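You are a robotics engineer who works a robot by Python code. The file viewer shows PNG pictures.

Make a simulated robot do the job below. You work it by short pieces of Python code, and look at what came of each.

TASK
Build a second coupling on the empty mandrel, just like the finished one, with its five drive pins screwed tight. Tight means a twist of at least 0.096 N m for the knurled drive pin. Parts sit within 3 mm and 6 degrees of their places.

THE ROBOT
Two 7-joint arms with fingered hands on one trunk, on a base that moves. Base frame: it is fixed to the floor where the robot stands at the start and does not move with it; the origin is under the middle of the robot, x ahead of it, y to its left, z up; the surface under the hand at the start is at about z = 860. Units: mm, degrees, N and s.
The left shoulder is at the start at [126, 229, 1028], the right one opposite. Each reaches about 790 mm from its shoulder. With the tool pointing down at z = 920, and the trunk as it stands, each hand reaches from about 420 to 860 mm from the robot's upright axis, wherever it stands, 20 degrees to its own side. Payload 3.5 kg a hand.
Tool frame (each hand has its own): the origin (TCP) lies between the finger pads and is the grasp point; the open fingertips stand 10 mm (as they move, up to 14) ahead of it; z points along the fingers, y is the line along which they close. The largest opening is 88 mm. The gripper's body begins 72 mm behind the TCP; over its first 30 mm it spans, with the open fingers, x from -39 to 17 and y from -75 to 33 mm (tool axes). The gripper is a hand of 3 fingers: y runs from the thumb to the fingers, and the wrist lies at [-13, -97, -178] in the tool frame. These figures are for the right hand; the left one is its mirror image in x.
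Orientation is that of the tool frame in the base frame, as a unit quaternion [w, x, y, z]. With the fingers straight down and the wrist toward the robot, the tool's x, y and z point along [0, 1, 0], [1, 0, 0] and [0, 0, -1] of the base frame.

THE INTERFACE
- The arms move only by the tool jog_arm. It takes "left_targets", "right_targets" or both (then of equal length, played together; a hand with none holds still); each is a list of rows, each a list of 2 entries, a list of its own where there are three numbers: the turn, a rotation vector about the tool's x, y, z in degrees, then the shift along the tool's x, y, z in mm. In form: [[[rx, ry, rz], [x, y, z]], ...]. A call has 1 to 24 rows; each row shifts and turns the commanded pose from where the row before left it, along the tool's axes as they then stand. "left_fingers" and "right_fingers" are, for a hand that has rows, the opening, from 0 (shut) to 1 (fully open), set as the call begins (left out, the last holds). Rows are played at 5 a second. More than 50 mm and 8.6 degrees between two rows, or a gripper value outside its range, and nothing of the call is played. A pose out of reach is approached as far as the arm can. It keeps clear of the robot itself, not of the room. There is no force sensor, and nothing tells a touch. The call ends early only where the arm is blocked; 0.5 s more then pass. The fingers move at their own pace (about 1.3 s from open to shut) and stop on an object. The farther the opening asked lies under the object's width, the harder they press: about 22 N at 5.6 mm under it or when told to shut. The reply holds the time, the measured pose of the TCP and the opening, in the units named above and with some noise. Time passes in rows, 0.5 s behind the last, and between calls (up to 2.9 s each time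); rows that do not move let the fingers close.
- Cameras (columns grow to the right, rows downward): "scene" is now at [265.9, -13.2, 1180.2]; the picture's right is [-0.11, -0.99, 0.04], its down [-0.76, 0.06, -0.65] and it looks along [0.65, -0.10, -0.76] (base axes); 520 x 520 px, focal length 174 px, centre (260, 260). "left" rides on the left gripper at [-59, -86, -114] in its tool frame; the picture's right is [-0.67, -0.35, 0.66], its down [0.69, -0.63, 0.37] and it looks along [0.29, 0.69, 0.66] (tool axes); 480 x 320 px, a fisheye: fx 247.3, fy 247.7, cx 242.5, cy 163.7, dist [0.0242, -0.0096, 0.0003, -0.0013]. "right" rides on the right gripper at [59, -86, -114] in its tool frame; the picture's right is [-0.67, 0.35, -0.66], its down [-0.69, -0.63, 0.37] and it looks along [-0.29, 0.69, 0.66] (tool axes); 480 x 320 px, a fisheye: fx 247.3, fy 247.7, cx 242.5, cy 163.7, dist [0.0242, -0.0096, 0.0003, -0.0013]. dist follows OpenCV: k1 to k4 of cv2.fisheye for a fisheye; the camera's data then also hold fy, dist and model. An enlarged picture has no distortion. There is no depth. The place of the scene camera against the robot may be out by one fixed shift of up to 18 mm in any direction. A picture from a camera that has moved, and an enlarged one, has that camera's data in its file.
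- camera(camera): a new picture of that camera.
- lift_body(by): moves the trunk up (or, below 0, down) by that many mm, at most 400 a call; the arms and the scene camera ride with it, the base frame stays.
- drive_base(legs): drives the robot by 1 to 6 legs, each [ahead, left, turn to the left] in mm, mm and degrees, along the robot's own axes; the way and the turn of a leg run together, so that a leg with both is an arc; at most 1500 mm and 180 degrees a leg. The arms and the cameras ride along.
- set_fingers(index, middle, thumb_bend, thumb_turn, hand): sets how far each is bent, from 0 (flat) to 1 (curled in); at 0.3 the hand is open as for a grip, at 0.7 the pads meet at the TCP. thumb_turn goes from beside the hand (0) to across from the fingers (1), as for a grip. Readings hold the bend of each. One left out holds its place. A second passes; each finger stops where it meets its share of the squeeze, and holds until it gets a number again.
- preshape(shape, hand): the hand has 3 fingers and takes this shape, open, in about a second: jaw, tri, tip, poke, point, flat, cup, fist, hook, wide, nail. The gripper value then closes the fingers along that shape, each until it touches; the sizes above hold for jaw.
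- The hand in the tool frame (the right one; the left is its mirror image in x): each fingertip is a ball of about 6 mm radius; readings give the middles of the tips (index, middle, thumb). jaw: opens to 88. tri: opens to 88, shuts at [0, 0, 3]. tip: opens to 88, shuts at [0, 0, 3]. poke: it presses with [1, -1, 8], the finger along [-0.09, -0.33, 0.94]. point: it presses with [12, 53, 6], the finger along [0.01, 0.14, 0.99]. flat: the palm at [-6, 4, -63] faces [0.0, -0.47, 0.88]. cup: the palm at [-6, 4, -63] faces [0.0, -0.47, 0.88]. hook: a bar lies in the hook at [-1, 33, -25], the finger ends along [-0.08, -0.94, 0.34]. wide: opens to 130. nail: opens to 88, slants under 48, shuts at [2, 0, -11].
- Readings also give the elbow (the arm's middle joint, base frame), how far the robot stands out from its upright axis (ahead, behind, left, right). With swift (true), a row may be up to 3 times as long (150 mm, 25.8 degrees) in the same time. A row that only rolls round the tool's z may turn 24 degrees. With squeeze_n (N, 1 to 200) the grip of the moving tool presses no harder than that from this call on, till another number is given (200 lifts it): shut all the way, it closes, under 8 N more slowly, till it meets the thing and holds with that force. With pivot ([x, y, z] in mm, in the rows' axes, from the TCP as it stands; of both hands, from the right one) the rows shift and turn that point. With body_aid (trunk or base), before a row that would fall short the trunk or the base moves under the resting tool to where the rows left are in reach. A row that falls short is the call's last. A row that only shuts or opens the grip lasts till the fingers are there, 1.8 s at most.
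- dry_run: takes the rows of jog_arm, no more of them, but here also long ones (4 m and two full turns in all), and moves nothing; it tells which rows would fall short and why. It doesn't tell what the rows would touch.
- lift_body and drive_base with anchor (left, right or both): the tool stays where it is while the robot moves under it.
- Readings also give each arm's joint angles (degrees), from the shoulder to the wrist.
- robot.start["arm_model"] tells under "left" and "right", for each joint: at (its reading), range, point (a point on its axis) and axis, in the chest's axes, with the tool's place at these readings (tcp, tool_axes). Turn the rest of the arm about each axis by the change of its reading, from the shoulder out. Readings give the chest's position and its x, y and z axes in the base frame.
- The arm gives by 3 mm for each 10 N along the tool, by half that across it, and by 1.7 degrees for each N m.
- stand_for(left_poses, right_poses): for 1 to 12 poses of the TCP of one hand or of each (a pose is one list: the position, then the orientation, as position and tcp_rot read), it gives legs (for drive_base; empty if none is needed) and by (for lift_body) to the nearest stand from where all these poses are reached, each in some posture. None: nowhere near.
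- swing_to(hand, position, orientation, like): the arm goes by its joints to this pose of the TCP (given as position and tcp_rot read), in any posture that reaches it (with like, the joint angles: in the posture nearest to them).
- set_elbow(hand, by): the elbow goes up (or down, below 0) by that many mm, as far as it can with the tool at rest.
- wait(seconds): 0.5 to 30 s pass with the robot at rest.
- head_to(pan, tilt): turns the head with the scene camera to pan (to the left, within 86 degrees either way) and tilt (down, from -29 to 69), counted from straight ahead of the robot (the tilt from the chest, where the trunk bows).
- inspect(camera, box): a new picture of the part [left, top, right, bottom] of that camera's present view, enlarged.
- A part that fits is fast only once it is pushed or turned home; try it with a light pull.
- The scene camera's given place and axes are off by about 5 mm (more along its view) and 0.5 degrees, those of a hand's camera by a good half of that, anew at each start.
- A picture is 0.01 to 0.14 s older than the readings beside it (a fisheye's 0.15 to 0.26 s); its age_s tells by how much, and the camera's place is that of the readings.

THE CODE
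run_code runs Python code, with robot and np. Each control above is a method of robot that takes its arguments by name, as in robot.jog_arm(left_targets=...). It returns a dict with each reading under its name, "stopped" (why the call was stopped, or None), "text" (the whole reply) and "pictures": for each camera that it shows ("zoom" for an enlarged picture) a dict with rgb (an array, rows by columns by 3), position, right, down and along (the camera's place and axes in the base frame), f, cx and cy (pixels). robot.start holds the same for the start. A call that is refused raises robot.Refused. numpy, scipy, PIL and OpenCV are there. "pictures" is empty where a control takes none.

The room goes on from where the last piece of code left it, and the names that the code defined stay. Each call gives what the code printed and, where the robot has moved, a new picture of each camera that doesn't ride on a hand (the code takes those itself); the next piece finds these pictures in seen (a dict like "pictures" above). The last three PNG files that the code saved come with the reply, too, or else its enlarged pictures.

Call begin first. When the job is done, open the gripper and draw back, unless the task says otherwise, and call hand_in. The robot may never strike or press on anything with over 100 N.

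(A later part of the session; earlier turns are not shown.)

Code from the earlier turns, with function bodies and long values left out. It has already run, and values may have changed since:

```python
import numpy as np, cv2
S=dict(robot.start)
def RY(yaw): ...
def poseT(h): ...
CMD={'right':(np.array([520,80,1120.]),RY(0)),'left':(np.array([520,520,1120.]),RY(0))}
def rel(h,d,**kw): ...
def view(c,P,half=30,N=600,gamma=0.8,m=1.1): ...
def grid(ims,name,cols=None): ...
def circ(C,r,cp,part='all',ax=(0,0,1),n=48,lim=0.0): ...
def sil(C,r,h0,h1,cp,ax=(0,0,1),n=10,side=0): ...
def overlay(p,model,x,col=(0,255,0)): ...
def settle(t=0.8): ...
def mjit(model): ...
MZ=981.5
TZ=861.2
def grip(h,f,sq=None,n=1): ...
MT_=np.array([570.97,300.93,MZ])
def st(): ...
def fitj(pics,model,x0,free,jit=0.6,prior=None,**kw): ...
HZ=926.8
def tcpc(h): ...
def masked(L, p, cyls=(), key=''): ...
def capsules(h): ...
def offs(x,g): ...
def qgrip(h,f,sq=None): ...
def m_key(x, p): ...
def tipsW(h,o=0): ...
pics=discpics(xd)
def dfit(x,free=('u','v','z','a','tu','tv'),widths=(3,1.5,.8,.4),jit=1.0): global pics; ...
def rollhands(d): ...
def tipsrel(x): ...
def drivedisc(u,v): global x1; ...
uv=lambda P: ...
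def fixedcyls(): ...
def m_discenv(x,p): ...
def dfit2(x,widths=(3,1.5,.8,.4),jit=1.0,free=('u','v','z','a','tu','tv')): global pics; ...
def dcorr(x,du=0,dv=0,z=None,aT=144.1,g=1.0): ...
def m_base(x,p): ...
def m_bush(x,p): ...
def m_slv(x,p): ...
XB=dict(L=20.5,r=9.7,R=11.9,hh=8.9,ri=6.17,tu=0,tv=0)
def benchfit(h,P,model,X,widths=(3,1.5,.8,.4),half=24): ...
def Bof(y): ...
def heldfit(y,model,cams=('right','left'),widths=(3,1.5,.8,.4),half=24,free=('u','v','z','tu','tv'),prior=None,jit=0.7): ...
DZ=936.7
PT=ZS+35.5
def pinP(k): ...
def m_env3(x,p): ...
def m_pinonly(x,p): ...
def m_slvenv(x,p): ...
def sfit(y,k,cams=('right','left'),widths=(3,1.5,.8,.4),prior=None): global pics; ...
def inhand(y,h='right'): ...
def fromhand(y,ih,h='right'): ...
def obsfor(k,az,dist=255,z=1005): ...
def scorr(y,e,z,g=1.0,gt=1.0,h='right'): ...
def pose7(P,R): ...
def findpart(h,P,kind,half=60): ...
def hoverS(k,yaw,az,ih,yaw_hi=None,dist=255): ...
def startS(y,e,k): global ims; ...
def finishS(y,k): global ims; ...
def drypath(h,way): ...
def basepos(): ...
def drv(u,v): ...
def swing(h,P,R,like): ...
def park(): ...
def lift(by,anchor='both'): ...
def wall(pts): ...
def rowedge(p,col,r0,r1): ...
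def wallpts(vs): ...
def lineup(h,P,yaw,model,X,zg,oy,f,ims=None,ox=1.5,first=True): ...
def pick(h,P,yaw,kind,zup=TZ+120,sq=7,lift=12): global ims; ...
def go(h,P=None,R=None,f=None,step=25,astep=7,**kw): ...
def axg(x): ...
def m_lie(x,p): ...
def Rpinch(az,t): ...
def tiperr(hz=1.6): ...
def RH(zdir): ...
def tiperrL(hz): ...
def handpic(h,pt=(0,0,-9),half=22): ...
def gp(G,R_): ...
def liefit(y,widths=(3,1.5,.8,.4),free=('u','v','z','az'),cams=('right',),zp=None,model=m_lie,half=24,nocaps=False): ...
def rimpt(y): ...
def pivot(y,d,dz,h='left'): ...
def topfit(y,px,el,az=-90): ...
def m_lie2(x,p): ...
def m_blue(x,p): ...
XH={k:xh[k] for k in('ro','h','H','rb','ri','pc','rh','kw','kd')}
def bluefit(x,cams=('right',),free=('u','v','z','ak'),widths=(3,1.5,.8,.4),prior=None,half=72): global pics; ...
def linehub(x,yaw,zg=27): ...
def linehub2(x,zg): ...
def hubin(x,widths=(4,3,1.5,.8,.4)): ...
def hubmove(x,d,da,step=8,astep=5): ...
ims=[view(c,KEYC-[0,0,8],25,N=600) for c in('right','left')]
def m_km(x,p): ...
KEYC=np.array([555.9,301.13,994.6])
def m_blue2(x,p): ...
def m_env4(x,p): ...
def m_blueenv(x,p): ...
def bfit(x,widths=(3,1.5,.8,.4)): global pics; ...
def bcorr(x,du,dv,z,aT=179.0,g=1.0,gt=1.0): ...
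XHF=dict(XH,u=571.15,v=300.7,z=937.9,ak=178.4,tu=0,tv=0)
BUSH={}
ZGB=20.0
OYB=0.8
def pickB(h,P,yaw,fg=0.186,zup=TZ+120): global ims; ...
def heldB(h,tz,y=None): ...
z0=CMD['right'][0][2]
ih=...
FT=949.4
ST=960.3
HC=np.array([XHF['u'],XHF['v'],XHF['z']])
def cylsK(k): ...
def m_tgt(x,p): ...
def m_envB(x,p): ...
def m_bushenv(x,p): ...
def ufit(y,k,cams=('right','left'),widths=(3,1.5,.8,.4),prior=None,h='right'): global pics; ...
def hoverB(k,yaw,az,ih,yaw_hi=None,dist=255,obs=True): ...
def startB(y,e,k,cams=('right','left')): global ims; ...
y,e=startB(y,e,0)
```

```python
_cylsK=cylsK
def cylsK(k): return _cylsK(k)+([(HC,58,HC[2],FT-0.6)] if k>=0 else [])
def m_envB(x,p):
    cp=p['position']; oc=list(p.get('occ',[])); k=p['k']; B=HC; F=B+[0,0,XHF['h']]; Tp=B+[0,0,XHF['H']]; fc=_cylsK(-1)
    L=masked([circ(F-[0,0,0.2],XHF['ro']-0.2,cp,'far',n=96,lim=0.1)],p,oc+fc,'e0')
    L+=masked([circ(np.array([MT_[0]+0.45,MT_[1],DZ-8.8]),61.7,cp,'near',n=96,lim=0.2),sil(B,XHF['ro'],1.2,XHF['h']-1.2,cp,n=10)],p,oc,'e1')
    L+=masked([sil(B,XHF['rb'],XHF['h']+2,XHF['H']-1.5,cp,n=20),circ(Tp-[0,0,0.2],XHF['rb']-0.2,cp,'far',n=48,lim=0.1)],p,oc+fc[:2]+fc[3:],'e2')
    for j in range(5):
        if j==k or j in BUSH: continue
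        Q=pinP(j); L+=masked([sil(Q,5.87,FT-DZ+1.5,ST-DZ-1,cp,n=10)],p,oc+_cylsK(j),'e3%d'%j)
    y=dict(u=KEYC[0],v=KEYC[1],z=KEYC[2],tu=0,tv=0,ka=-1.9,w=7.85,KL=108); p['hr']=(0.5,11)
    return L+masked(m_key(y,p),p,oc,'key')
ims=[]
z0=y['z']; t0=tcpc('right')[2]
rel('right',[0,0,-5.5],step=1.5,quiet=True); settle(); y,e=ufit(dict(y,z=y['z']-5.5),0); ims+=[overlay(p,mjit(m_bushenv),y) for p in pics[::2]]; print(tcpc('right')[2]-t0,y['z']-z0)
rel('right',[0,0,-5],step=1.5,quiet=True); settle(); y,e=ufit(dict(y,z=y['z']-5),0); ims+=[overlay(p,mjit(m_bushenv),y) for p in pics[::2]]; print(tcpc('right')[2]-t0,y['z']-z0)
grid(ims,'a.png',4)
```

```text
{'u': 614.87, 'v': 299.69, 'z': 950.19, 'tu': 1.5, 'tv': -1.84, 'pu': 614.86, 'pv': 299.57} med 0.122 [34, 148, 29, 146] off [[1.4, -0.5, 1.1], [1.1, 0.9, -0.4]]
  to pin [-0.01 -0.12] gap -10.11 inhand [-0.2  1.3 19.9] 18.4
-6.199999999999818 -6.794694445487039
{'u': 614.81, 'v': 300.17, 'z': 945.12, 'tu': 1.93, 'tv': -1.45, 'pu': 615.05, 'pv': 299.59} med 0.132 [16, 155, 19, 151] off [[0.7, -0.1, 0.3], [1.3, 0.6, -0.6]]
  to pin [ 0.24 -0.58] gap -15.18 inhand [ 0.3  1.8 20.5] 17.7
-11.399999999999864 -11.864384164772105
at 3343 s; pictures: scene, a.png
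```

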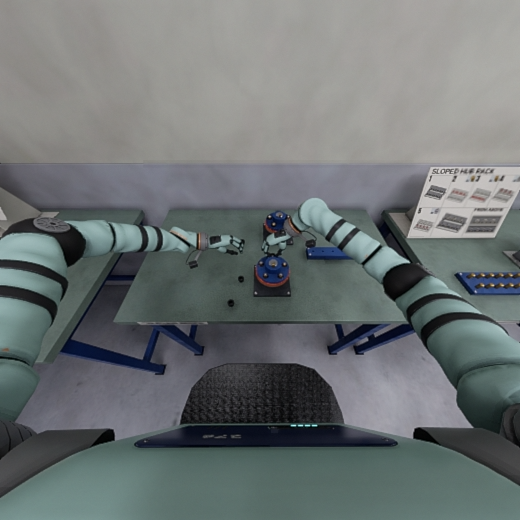

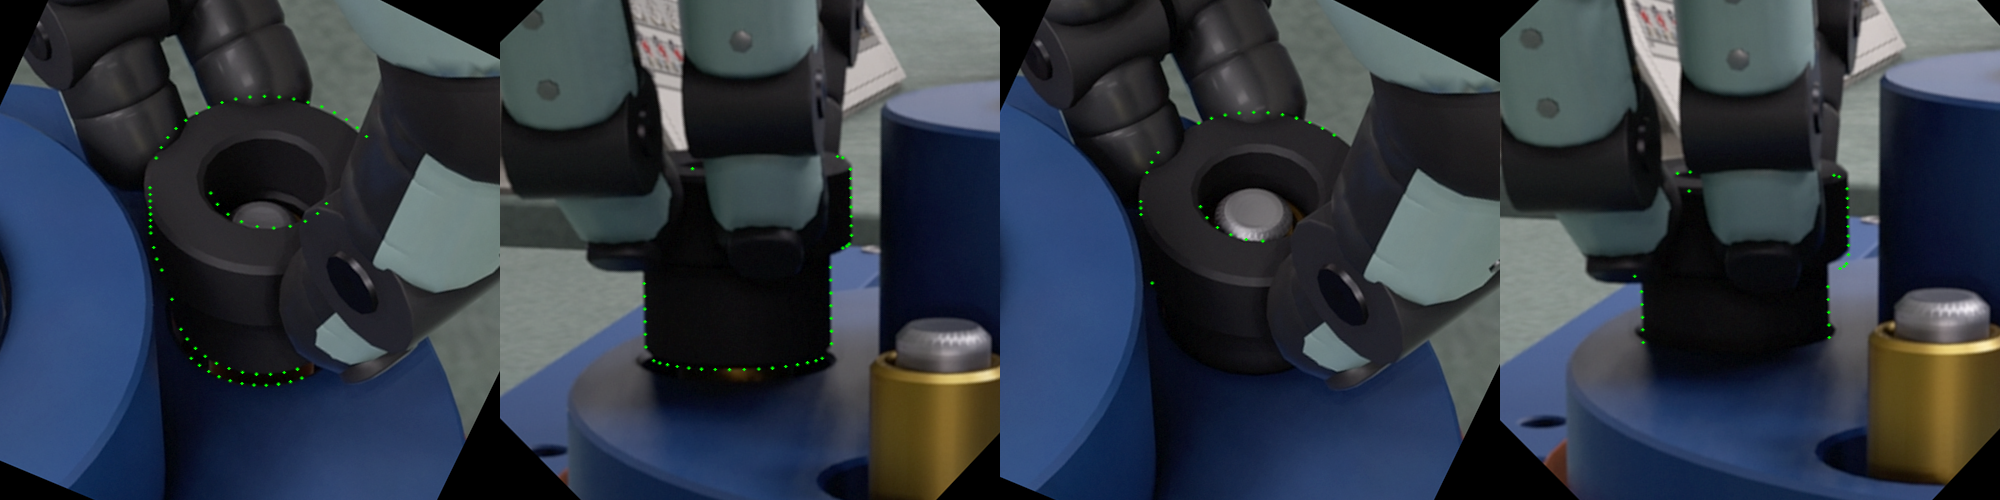

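```python
ims=[]
rel('right',[0,0,-4],step=1.5,quiet=True); settle(); print(tcpc('right')[2]-t0, S['right_fingertips'])
ims+=[view(c,pinP(0)*[1,1,0]+[0,0,955],26,N=500)['rgb'] for c in('right','left')]
qgrip('right',0.33); settle(); go('right',CMD['right'][0]+[0,0,22],step=6); settle()
ims+=[view(c,pinP(0)*[1,1,0]+[0,0,955],26,N=500)['rgb'] for c in('right','left')]
grid(ims,'a.png',4)
```

```text
-15.599999999999909 [[6.7, 13.5, 3.1], [-7.3, 13.5, 3.0], [0.6, -13.9, 1.7]]
at 3349 s; pictures: scene, a.png
```

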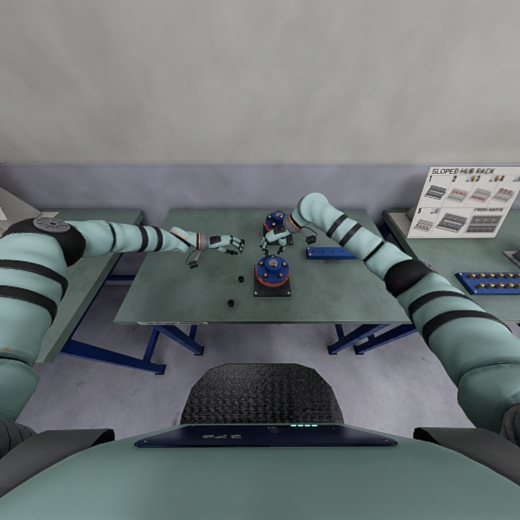

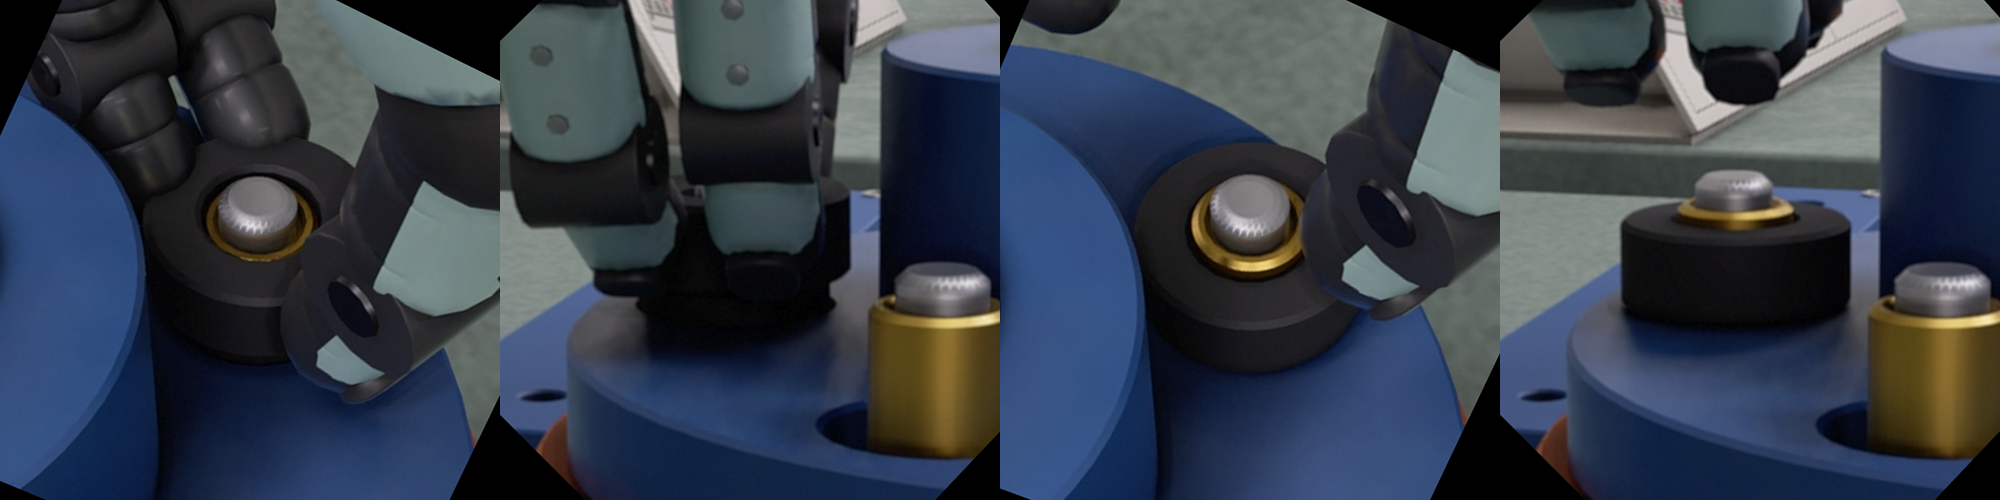

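```python
BUSH[0]=1
def finishB(y,k,cams=('right','left')):
    global ims
    assert y['z']<ST-2 and np.hypot(y['u']-y['pu'],y['v']-y['pv'])<1.2
    z0=y['z']; t0=tcpc('right')[2]
    rel('right',[0,0,946-z0],step=1.5,quiet=True); settle(); y,e=ufit(dict(y,z=946),k,cams); ims+=[overlay(p,mjit(m_bushenv),y) for p in pics[::2]]; print(tcpc('right')[2]-t0,y['z']-z0)
    grid(ims,'a.png',4)
    assert y['z']<947.8
    rel('right',[0,0,-15.6+957-z0-(tcpc('right')[2]-t0)],step=1.5,quiet=True); settle()
    qgrip('right',0.33); settle(); go('right',CMD['right'][0]+[0,0,22],step=6); settle()
    ims+=[view(c,pinP(k)*[1,1,0]+[0,0,955],26,N=500)['rgb'] for c in cams]
    grid(ims,'a.png',4); BUSH[k]=1; return y
go('right',CMD['right'][0]*[1,1,0]+[0,0,1035],step=12)
LAW=(CMD['left'][0]+[-20,190,30],CMD['left'][1].copy()); go('left',*LAW,step=20)
go('right',[572,400,1035],RY(65),step=20)
ih=pickB('right',[572,422],65)
```

```text
found (np.float64(2.631907157040193), array([571.89, 419.37, 873.7 ]), np.float64(593.7983999999999))
bench [570.29 420.11 860.38] [65] 0.066
bench [570.85 420.66 860.04] [65] 0.079
 e [ 0.77  0.49 -9.35]
bench [572.08 420.92 861.32] [66] 0.048
 e [ 0.64 -0.15 -1.07]
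bench [571.47 419.97 860.66] [64] 0.048
 e [ 0.37 -0.08 -0.03]
grip right 0.186 w 18.6 [[7.6, 14.6, 3.1], [-7.6, 13.9, 2.4], [-0.7, -17.4, 1.7]] 
{'u': 570.56, 'v': 418.98, 'z': 868.68, 'tu': 0.71, 'tv': -0.39} med 0.05 [48] off [[-0.0, 0.0, -0.0]]
inhand [ 0.5 -0.8 21.1] [-0.01 -0.   -1.  ] 18.2 [[8.1, 13.7, 3.7], [-6.6, 12.8, 3.4], [-0.7, -17.4, 1.7]]
at 3373 s; pictures: scene, a.png
```

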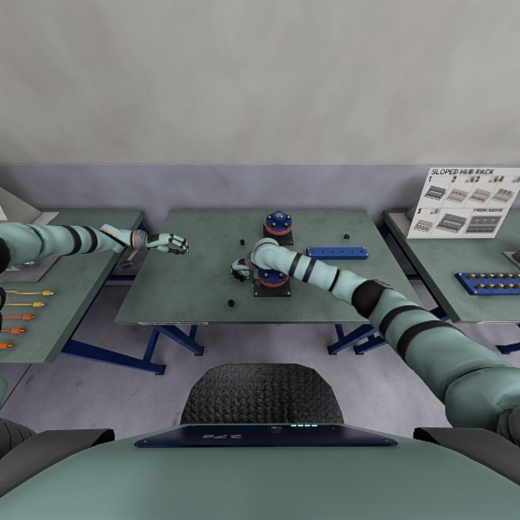

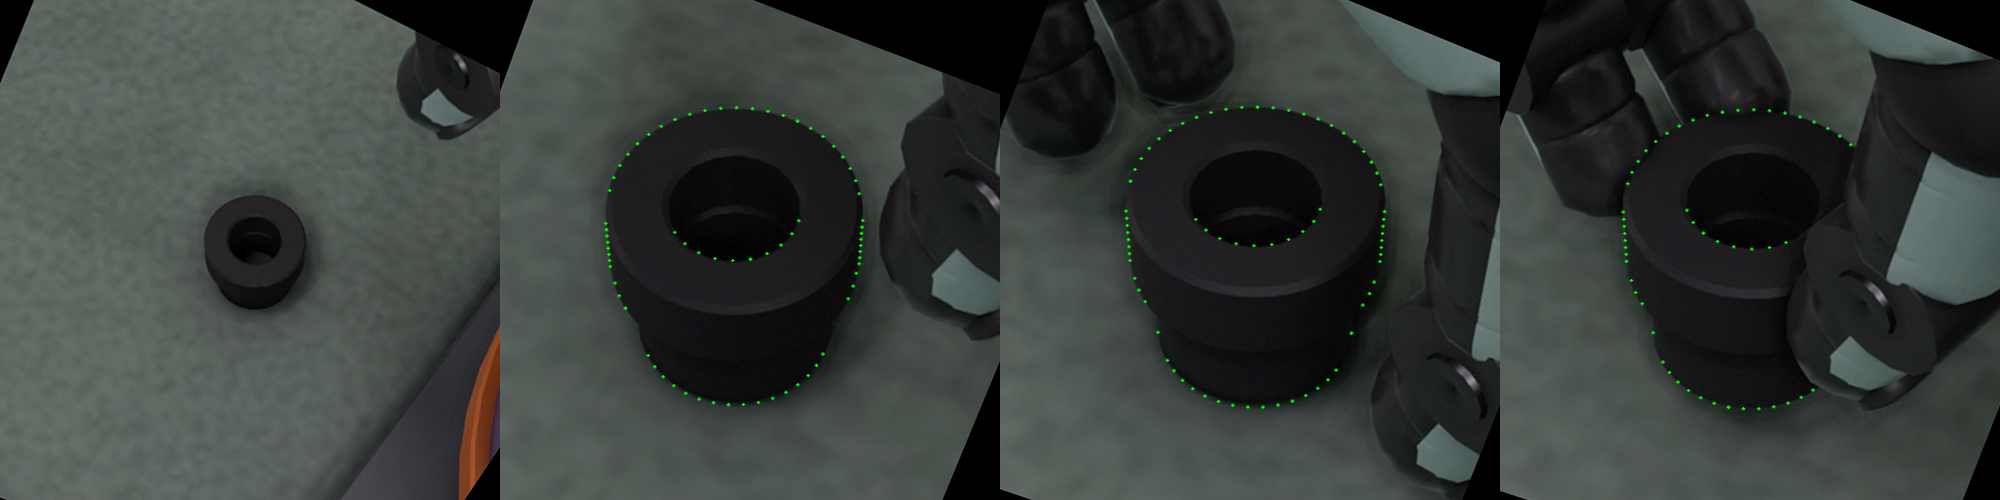

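```python
def carryB(k,yaw,ih):
    go('right',CMD['right'][0]*[1,1,0]+[0,0,1040],step=10); print(S['right_gripper_width'],S['right_fingertips'])
    R=RY(yaw); go('right',pinP(k)*[1,1,0]+[0,0,1020]-R@ih[0],R,step=12,astep=5); print(S['right_gripper_width'],S['right_fingertips'])
carryB(4,22,ih)
for az,dist,z in[(150,275,1005),(156,275,1010),(160,260,1010),(160,240,1020)]:
    P,R=obsfor(4,az,dist,z); print(az,P.round(),drypath('left',[(P,R)]))
```

```text
18.0 [[7.5, 13.8, 4.4], [-6.6, 12.8, 3.4], [0.0, -15.8, 2.3]]
17.5 [[6.7, 13.9, 3.3], [-6.2, 14.7, 4.0], [-0.8, -17.4, 1.7]]
150 [492. 375. 962.] (4, 'every row is in reach')
156 [480. 365. 965.] (5, 'every row is in reach')
160 [486. 352. 963.] (5, 'every row is in reach')
160 [503. 346. 966.] (5, 'every row is in reach')
at 3383 s; pictures: scene
```

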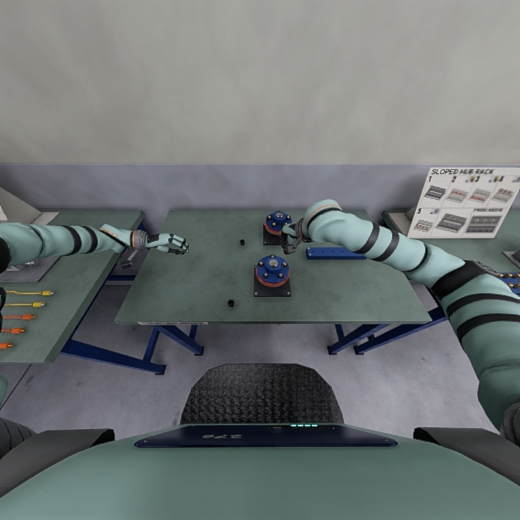

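```python
def obsgo(k,az,dist=255,z=1005):
    P,R=obsfor(k,az,dist,z); go('left',P+[-15,50,25],R,step=20); go('left',P,R,step=12)
def lowerB(k,yaw,ih,cams=('right','left')):
    R=RY(yaw); go('right',pinP(k)*[1,1,0]+[0,0,PT+7]-R@ih[0],R,step=8); settle()
    y=fromhand(dict(XB),ih); y,e=ufit(y,k,cams,widths=(4,3,1.5)); y,e=ufit(y,k,cams,widths=(1.5,.8,.4))
    grid([overlay(p,mjit(m_bushenv),y) for p in pics[::2]],'a.png',2); grid([overlay(p,mjit(m_bushenv),y) for p in pics[1::2]],'b.png',2); return y,e
obsgo(4,161,275,1012)
y,e=lowerB(4,20,ih)
```

```text
{'u': 581.01, 'v': 260.05, 'z': 970.98, 'tu': 2.88, 'tv': -0.46, 'pu': 583.18, 'pv': 258.63} med 0.158 [70, 171, 66, 78] off [[-1.0, -1.7, 0.2], [-0.2, 0.7, -1.7]]
  to pin [ 2.17 -1.42] gap 10.68 inhand [ 1.1 -3.1 19.5] 17.2
{'u': 582.16, 'v': 259.72, 'z': 970.49, 'tu': 1.36, 'tv': -0.44, 'pu': 583.36, 'pv': 258.52} med 0.124 [47, 151, 65, 107] off [[-0.4, -1.4, -0.6], [-1.8, 1.3, -0.9]]
  to pin [ 1.2 -1.2] gap 10.19 inhand [ 0.5 -1.5 20.8] 17.2
at 3395 s; pictures: scene, a.png, b.png
```

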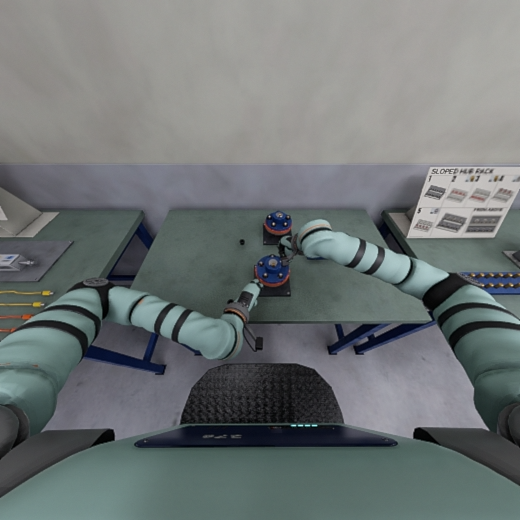

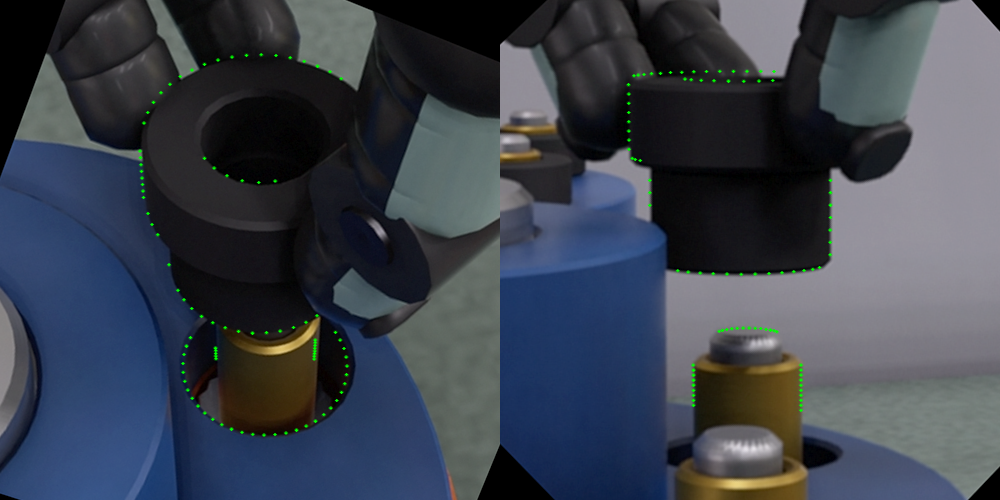

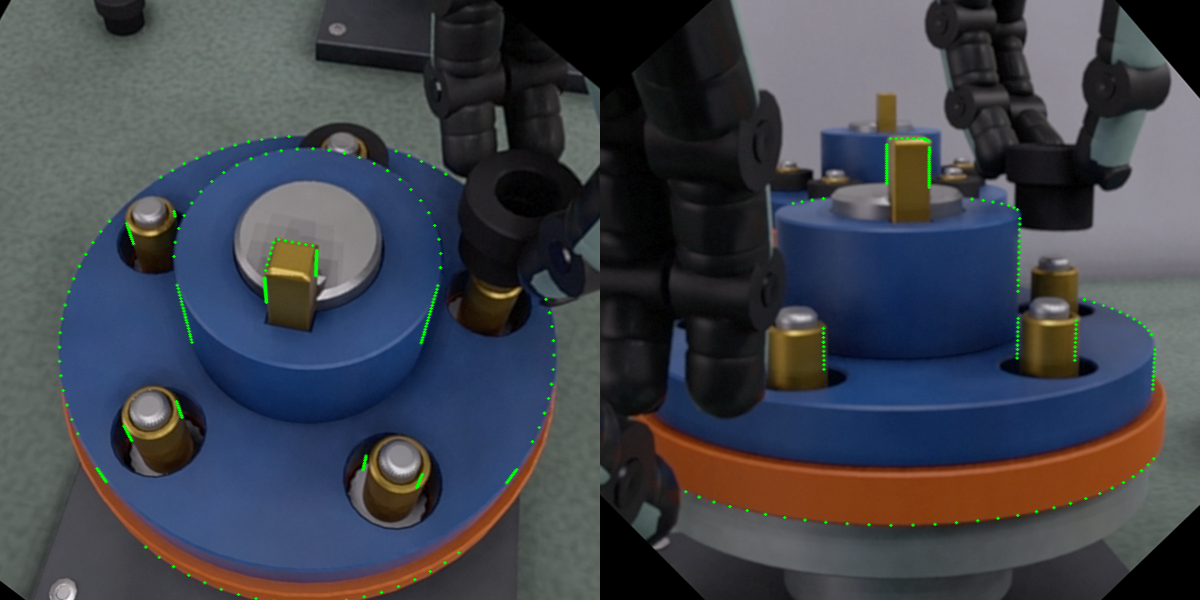

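```python
y,e=ufit(y,4); y,e=ufit(y,4,widths=(1.5,.8,.4))
y,e=startB(y,e,4)
```

```text
{'u': 581.59, 'v': 259.95, 'z': 970.29, 'tu': 2.97, 'tv': -0.58, 'pu': 583.24, 'pv': 258.6} med 0.105 [78, 186, 73, 108] off [[-1.0, -1.7, 0.1], [-1.9, 1.3, -0.9]]
  to pin [ 1.65 -1.35] gap 9.99 inhand [ 0.8 -2.6 20.3] 17.2
{'u': 582.24, 'v': 259.68, 'z': 970.22, 'tu': 2.92, 'tv': -0.68, 'pu': 583.35, 'pv': 258.53} med 0.127 [41, 138, 76, 106] off [[-0.3, -1.4, -0.6], [-1.8, 1.3, -1.0]]
  to pin [ 1.11 -1.15] gap 9.92 inhand [ 0.5 -1.4 21.1] 17.2
{'u': 583.28, 'v': 258.58, 'z': 963.47, 'tu': 0.22, 'tv': -0.02, 'pu': 583.27, 'pv': 258.61} med 0.113 [66, 183, 57, 116] off [[-0.2, -0.3, 1.2], [-2.0, 1.3, -0.8]]
  to pin [-0.01  0.03] gap 3.17 inhand [ 1.6 -2.3 20.7] 17.2
{'u': 582.86, 'v': 258.72, 'z': 956.08, 'tu': -0.54, 'tv': 1.51, 'pu': 583.38, 'pv': 258.78} med 0.09 [54, 179, 31, 113] off [[-0.6, -0.3, 0.2], [-2.2, 1.3, -0.9]]
  to pin [0.52 0.06] gap -4.22 inhand [ 0.5 -2.3 20.4] 17.2
at 3399 s; pictures: scene, a.png
```

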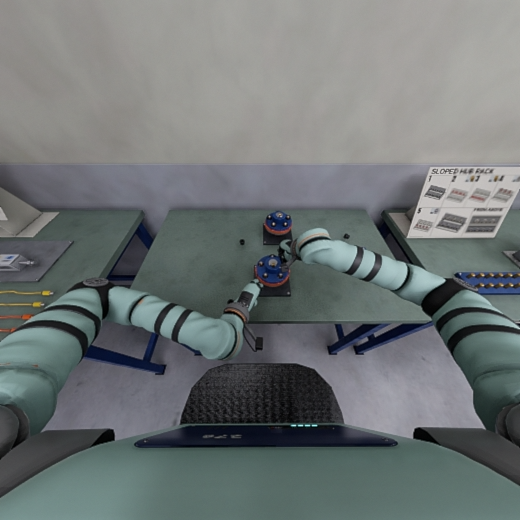

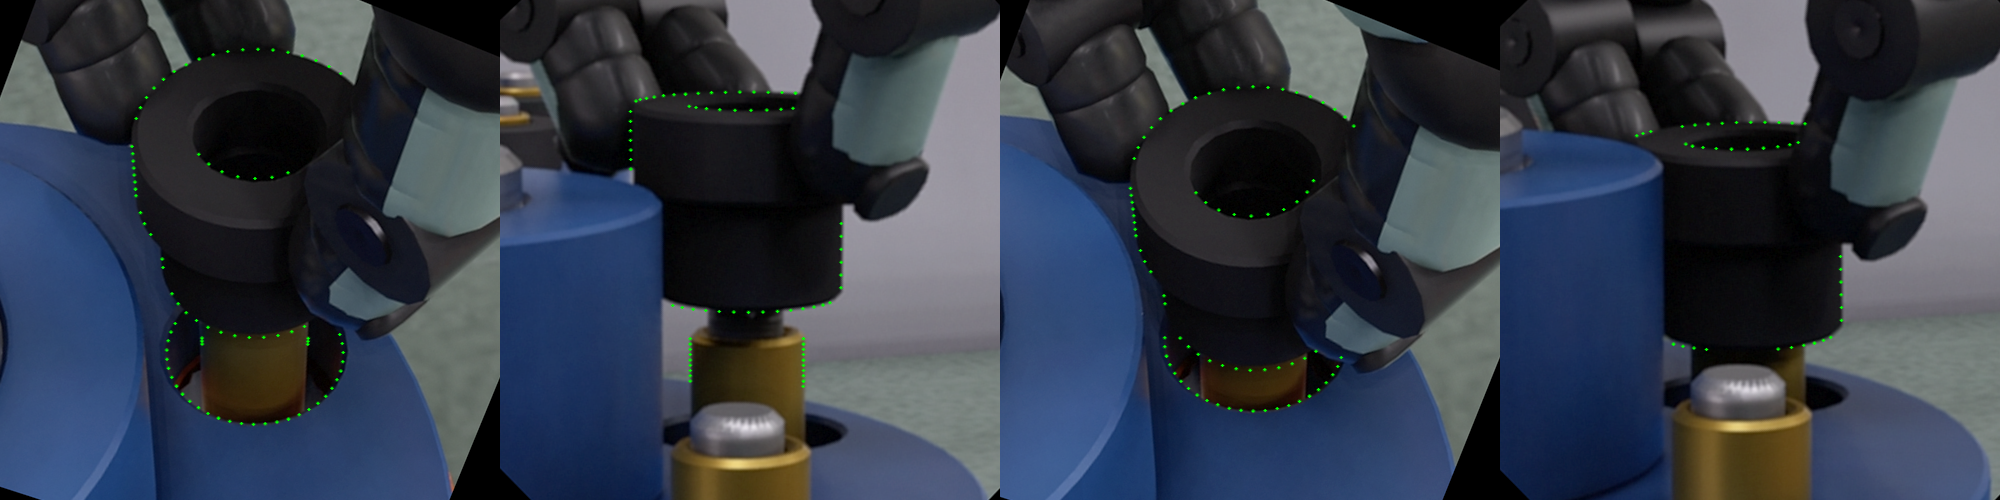

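```python
ims=[]; y=finishB(y,4)
```

```text
{'u': 581.48, 'v': 259.01, 'z': 946.28, 'tu': 0.95, 'tv': 0.84, 'pu': 583.49, 'pv': 258.83} med 0.111 [12, 171, 13, 114] off [[-1.2, -0.5, 1.5], [-2.3, 1.4, -0.7]]
  to pin [ 2.01 -0.18] gap -14.02 inhand [ 2.8 -3.8 20.1] 13.3
-8.700000000000045 -9.794922575940404
at 3408 s; pictures: scene, a.png
```

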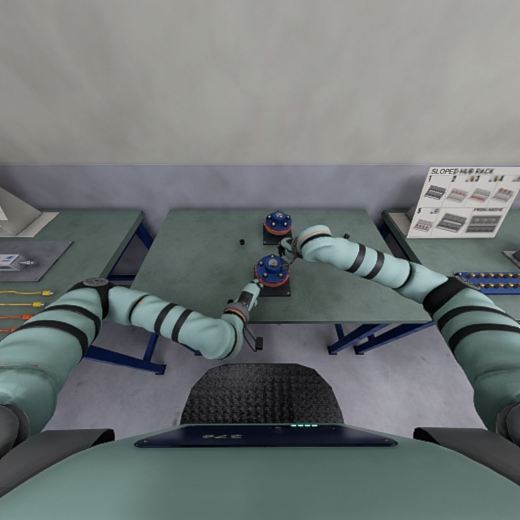

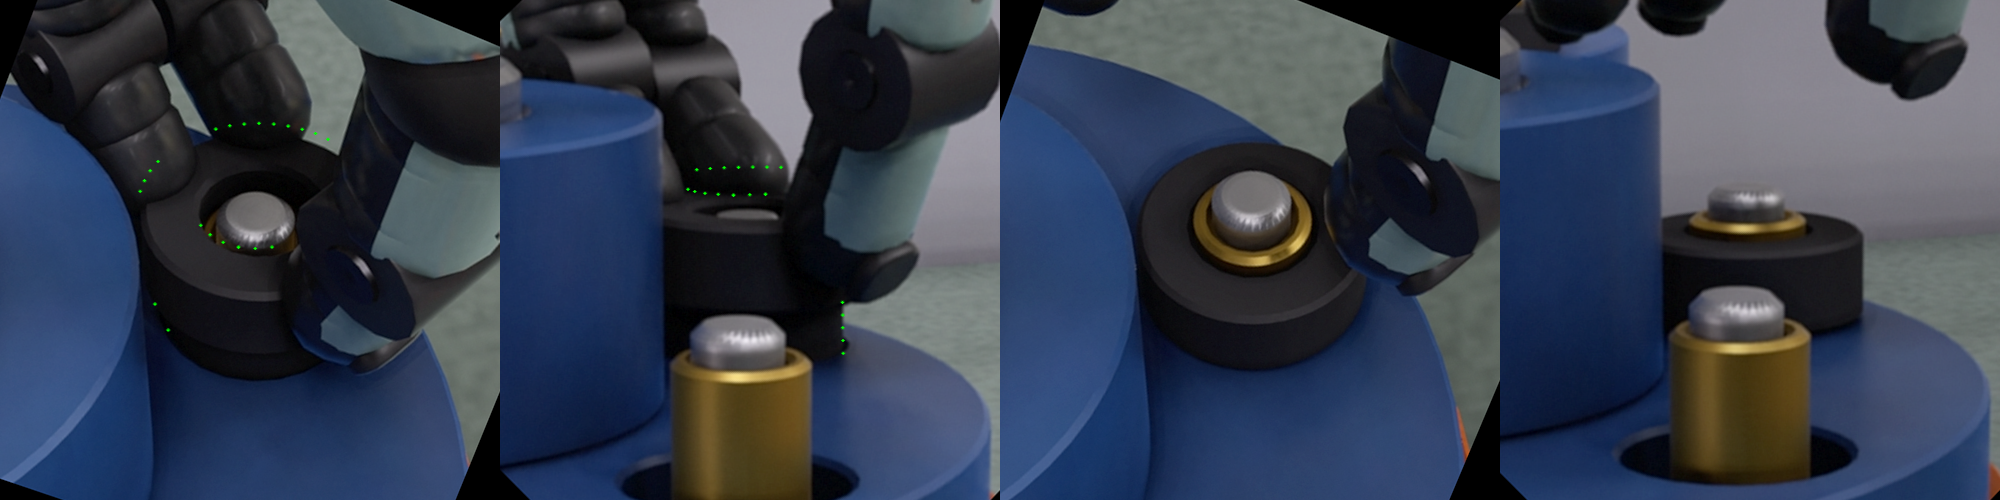

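```python
ZGB=18.6
go('right',CMD['right'][0]*[1,1,0]+[0,0,1040],step=12)
go('left',CMD['left'][0]+[-15,60,30],step=15)
LAW=(LAW[0]+[0,40,0],LAW[1]); go('left',*LAW,step=20)
print(drypath('right',[(np.array([470,440,1035.]),RY(75)),(np.array([470,451,880.]),RY(75))]))
go('right',[470,430,1035],RY(75),step=20)
ih=pickB('right',[470,451],75)
```

```text
(7, 'every row is in reach')
found (np.float64(1.7563128523770348), array([470.68, 449.38, 873.7 ]), np.float64(618.6815999999999))
bench [471.41 451.31 861.22] [56] 0.052
bench [471.51 450.8  860.15] [61] 0.06
 e [ 1.1  -0.77 -7.48]
bench [471.27 451.14 860.59] [59] 0.057
 e [0.36 0.9  0.03]
bench [471.26 451.14 860.6 ] [57] 0.07
 e [ 0.13  0.88 -0.13]
bench [471.81 450.84 860.98] [60] 0.047
 e [-0.25 -0.64  0.02]
grip right 0.186 w 19.8 [[8.0, 16.0, 3.4], [-6.9, 16.6, 2.6], [1.1, -14.5, 1.8]] 
{'u': 471.21, 'v': 452.08, 'z': 867.33, 'tu': -0.31, 'tv': 0.94} med 0.053 [41] off [[0.0, -0.0, -0.0]]
inhand [ 0.1  1.4 19. ] [ 0.01  0.01 -1.  ] 19.7 [[8.7, 16.2, 3.1], [-6.9, 16.6, 2.6], [0.4, -14.1, 1.8]]
at 3438 s; pictures: scene, a.png
```

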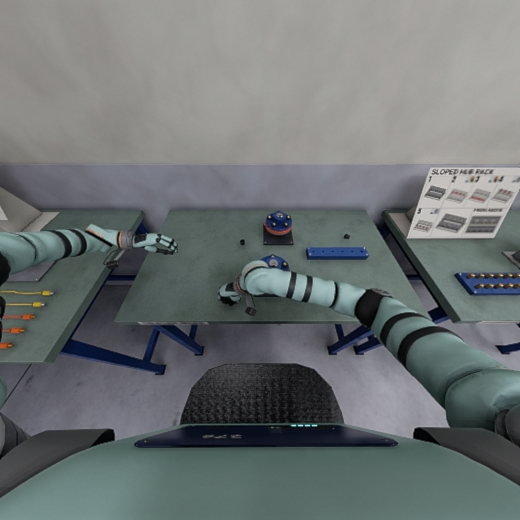

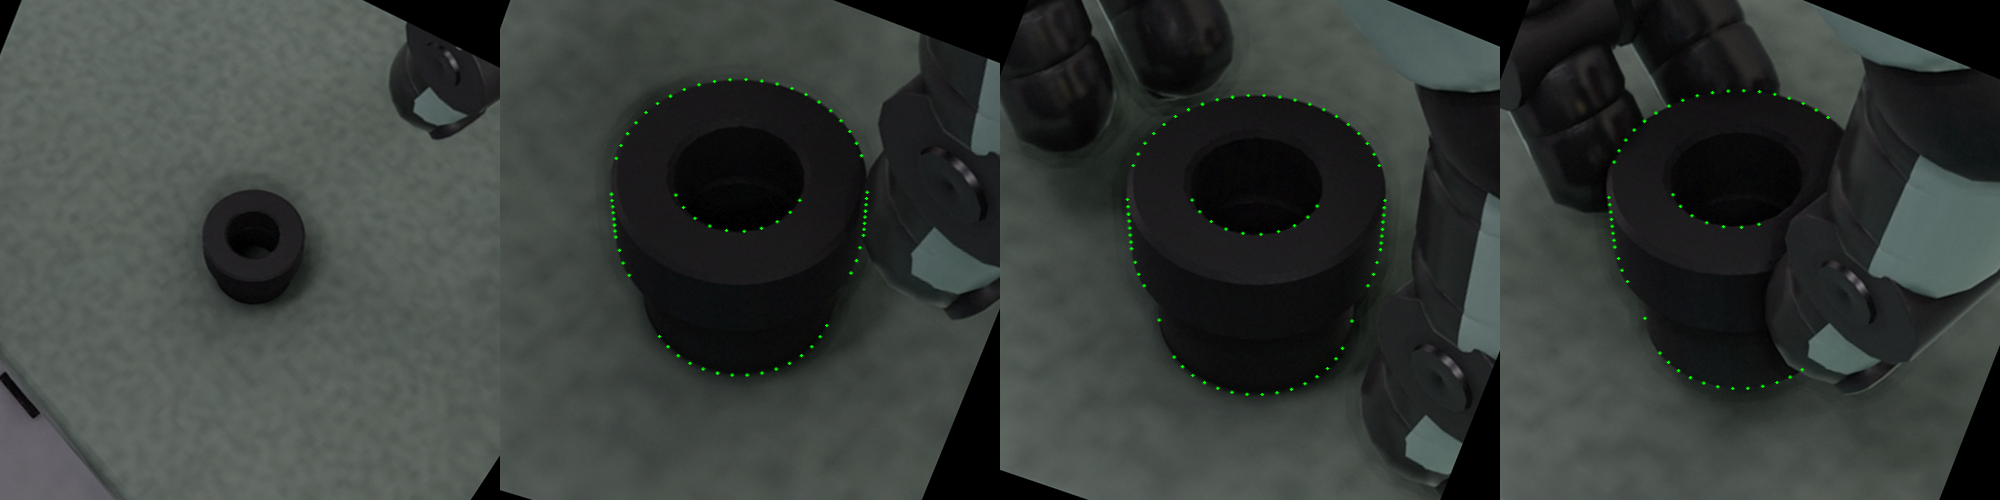

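```python
carryB(3,124,ih)
obsgo(3,148,255,1005)
y,e=lowerB(3,124,ih)
```

```text
19.7 [[6.9, 15.3, 3.4], [-6.9, 14.9, 2.7], [0.4, -14.1, 1.8]]
19.7 [[6.9, 15.3, 3.4], [-6.9, 14.9, 2.7], [0.7, -12.8, 2.6]]
{'u': 535.69, 'v': 274.44, 'z': 969.12, 'tu': 0.34, 'tv': -1.61, 'pu': 534.68, 'pv': 275.97} med 0.168 [46, 71, 62, 101] off [[-0.5, -0.2, 1.0], [0.3, 2.0, 1.0]]
  to pin [-1.01  1.53] gap 8.82 inhand [ 0.7  0.1 18.2] 18.9
{'u': 535.7, 'v': 274.56, 'z': 968.94, 'tu': 0.36, 'tv': -2.83, 'pu': 534.82, 'pv': 276.15} med 0.089 [76, 76, 38, 71] off [[-0.5, -0.2, 1.1], [-0.6, -0.2, 0.6]]
  to pin [-0.88  1.58] gap 8.64 inhand [ 0.6  0.2 18.3] 18.9
at 3458 s; pictures: scene, a.png, b.png
```

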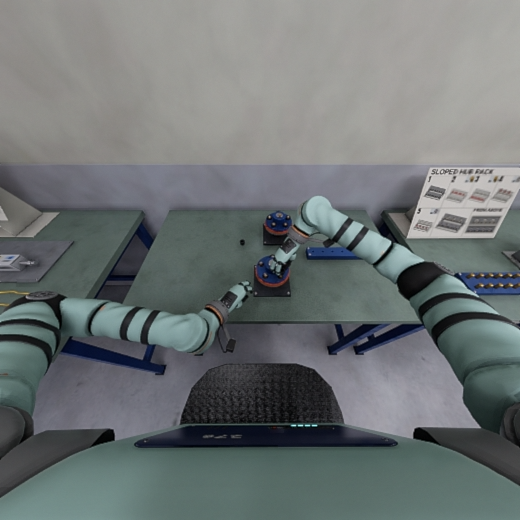

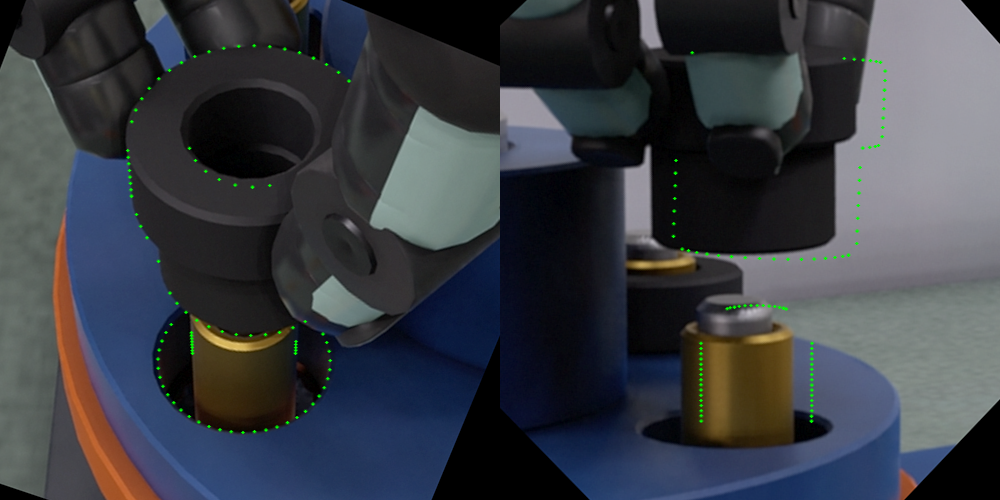

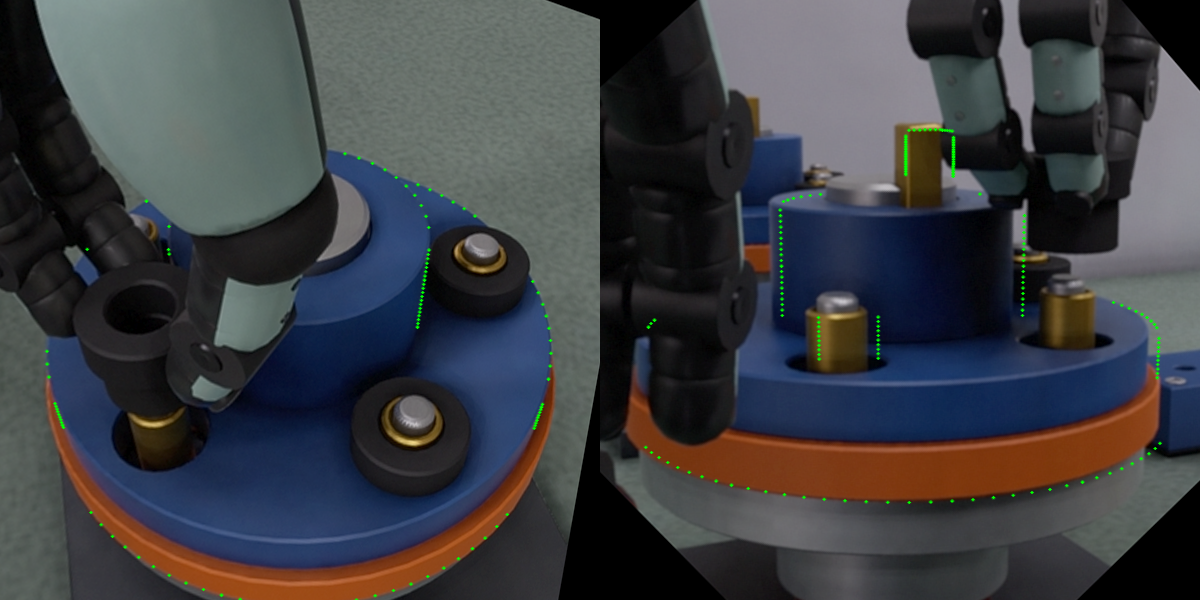

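```python
_ufit=ufit
def ufit(y,k,cams=('right','left'),widths=(4,3,1.5,.8,.4),prior=None,h='right'): return _ufit(y,k,cams,(4,3,1.5,.8,.4),prior,h)
y,e=ufit(y,3); y,e=ufit(y,3)
grid([overlay(p,mjit(m_bushenv),y) for p in pics[::2]],'b.png',2)
assert y['_n'][2]>50 and y['_rms']<0.2
y,e=startB(y,e,3)
```

```text
{'u': 535.65, 'v': 274.56, 'z': 969.06, 'tu': 0.51, 'tv': -3.41, 'pu': 534.68, 'pv': 275.89} med 0.098 [67, 78, 68, 110] off [[-0.5, -0.1, 1.0], [1.0, 1.6, 0.7]]
  to pin [-0.98  1.33] gap 8.76 inhand [ 0.6  0.3 18.2] 18.9
{'u': 535.61, 'v': 274.6, 'z': 969.03, 'tu': 0.66, 'tv': -3.49, 'pu': 534.71, 'pv': 275.89} med 0.111 [67, 76, 67, 107] off [[-0.5, -0.1, 1.0], [0.9, 1.7, 0.7]]
  to pin [-0.89  1.28] gap 8.73 inhand [ 0.6  0.4 18.2] 18.9
{'u': 535.89, 'v': 276.34, 'z': 964.58, 'tu': -0.41, 'tv': 1.11, 'pu': 534.84, 'pv': 276.12} med 0.088 [53, 77, 69, 103] off [[0.1, -0.5, 0.6], [-1.1, 2.5, 1.6]]
  to pin [-1.05 -0.22] gap 4.28 inhand [ 0.8  0.9 18.4] 19.0
{'u': 534.96, 'v': 275.17, 'z': 963.19, 'tu': -0.37, 'tv': 2.65, 'pu': 534.53, 'pv': 276.2} med 0.101 [55, 84, 66, 98] off [[0.3, 0.6, 1.7], [-0.3, 2.2, 1.3]]
  to pin [-0.42  1.02] gap 2.89 inhand [ 1.   0.5 18.3] 18.9
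{'u': 534.46, 'v': 276.49, 'z': 963.06, 'tu': -0.82, 'tv': 1.38, 'pu': 534.73, 'pv': 276.16} med 0.097 [55, 86, 70, 99] off [[-0.3, 0.5, 0.6], [-0.9, 2.5, 1.5]]
  to pin [ 0.27 -0.33] gap 2.76 inhand [ 1.   0.4 18.2] 18.9
{'u': 534.83, 'v': 276.32, 'z': 956.63, 'tu': -0.93, 'tv': 1.59, 'pu': 534.83, 'pv': 276.21} med 0.099 [41, 75, 50, 85] off [[-0.4, 0.5, 1.9], [0.3, 2.0, 1.0]]
  to pin [ 0.01 -0.11] gap -3.67 inhand [ 1.3  0.6 18. ] 19.3
at 3465 s; pictures: scene, b.png, a.png
```

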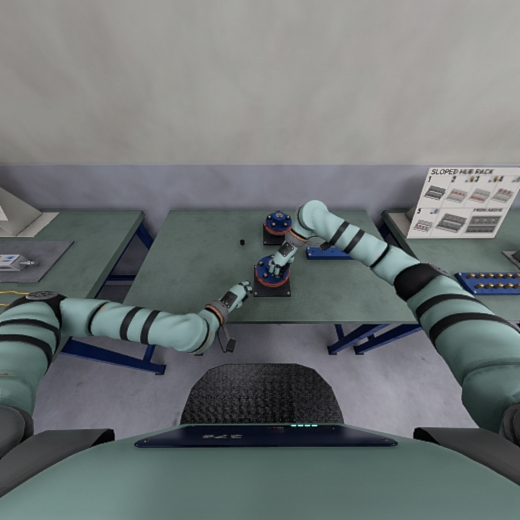

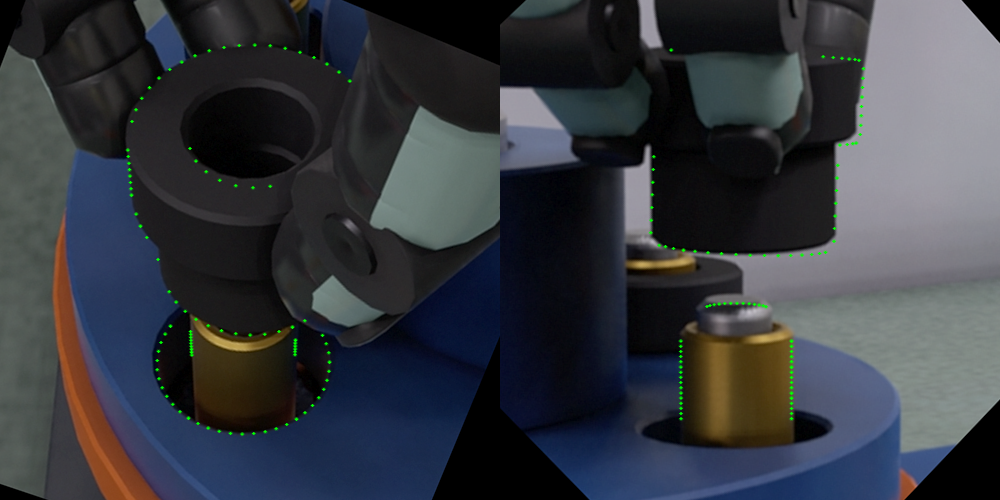

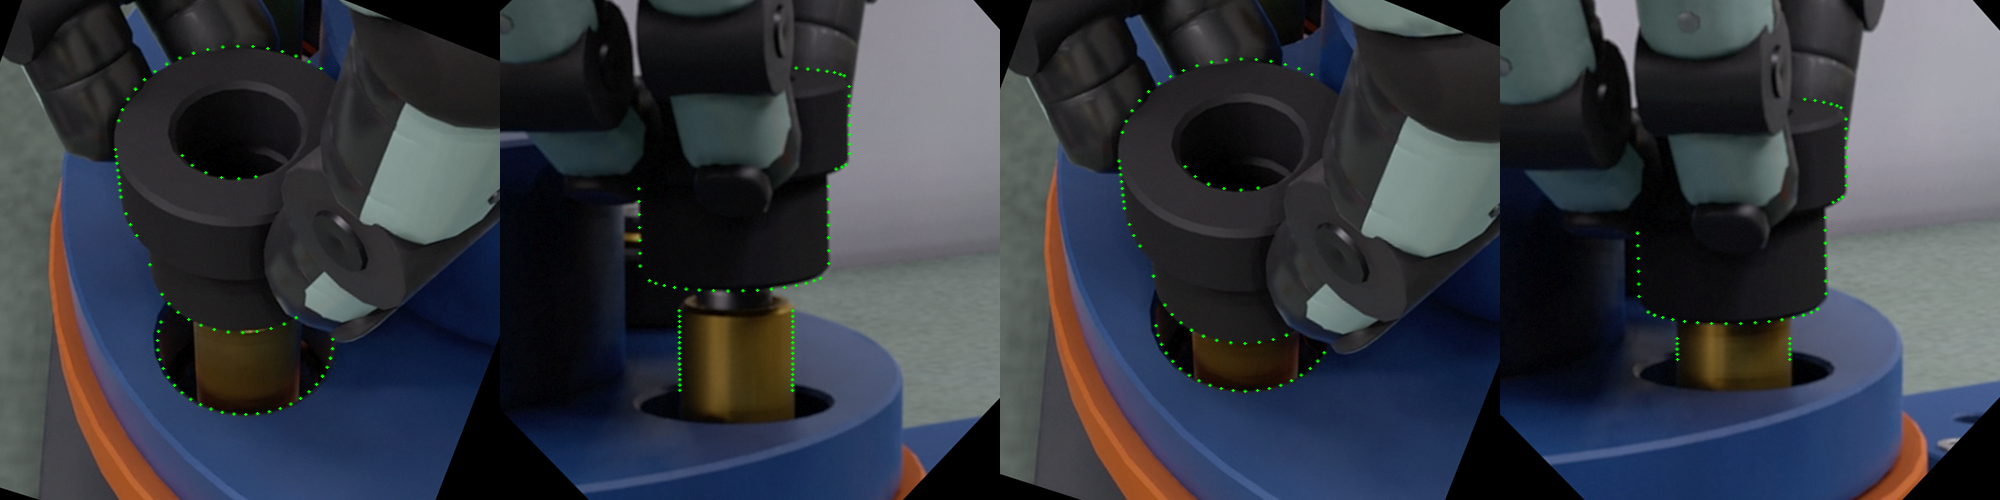

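```python
def finishB(y,k,cams=('right','left'),zend=943.0):
    global ims
    assert y['z']<ST-2 and np.hypot(y['u']-y['pu'],y['v']-y['pv'])<1.2
    z0=y['z']; t0=tcpc('right')[2]
    rel('right',[0,0,946-z0],step=1.5,quiet=True); settle(); y,e=ufit(dict(y,z=946),k,cams); ims+=[overlay(p,mjit(m_bushenv),y) for p in pics[::2]]; print(tcpc('right')[2]-t0,y['z']-z0)
    grid(ims,'a.png',4)
    assert y['z']<948.3
    rel('right',[0,0,zend-z0-(tcpc('right')[2]-t0)],step=1.5,quiet=True); settle()
    qgrip('right',0.33); settle(); go('right',CMD['right'][0]+[0,0,22],step=6); settle()
    ims+=[view(c,pinP(k)*[1,1,0]+[0,0,955],26,N=500)['rgb'] for c in cams]
    grid(ims,'a.png',4); BUSH[k]=1; return y
ims=[]; y=finishB(y,3)
```

```text
{'u': 534.87, 'v': 275.88, 'z': 946.64, 'tu': 0.13, 'tv': 3.07, 'pu': 534.97, 'pv': 276.25} med 0.079 [25, 71, 19, 85] off [[0.4, 0.1, 0.4], [0.6, 1.8, 0.9]]
  to pin [0.1  0.38] gap -13.66 inhand [ 1.1  0.2 16.8] 12.6
-12.700000000000045 -9.996590738515124
at 3474 s; pictures: scene, a.png
```

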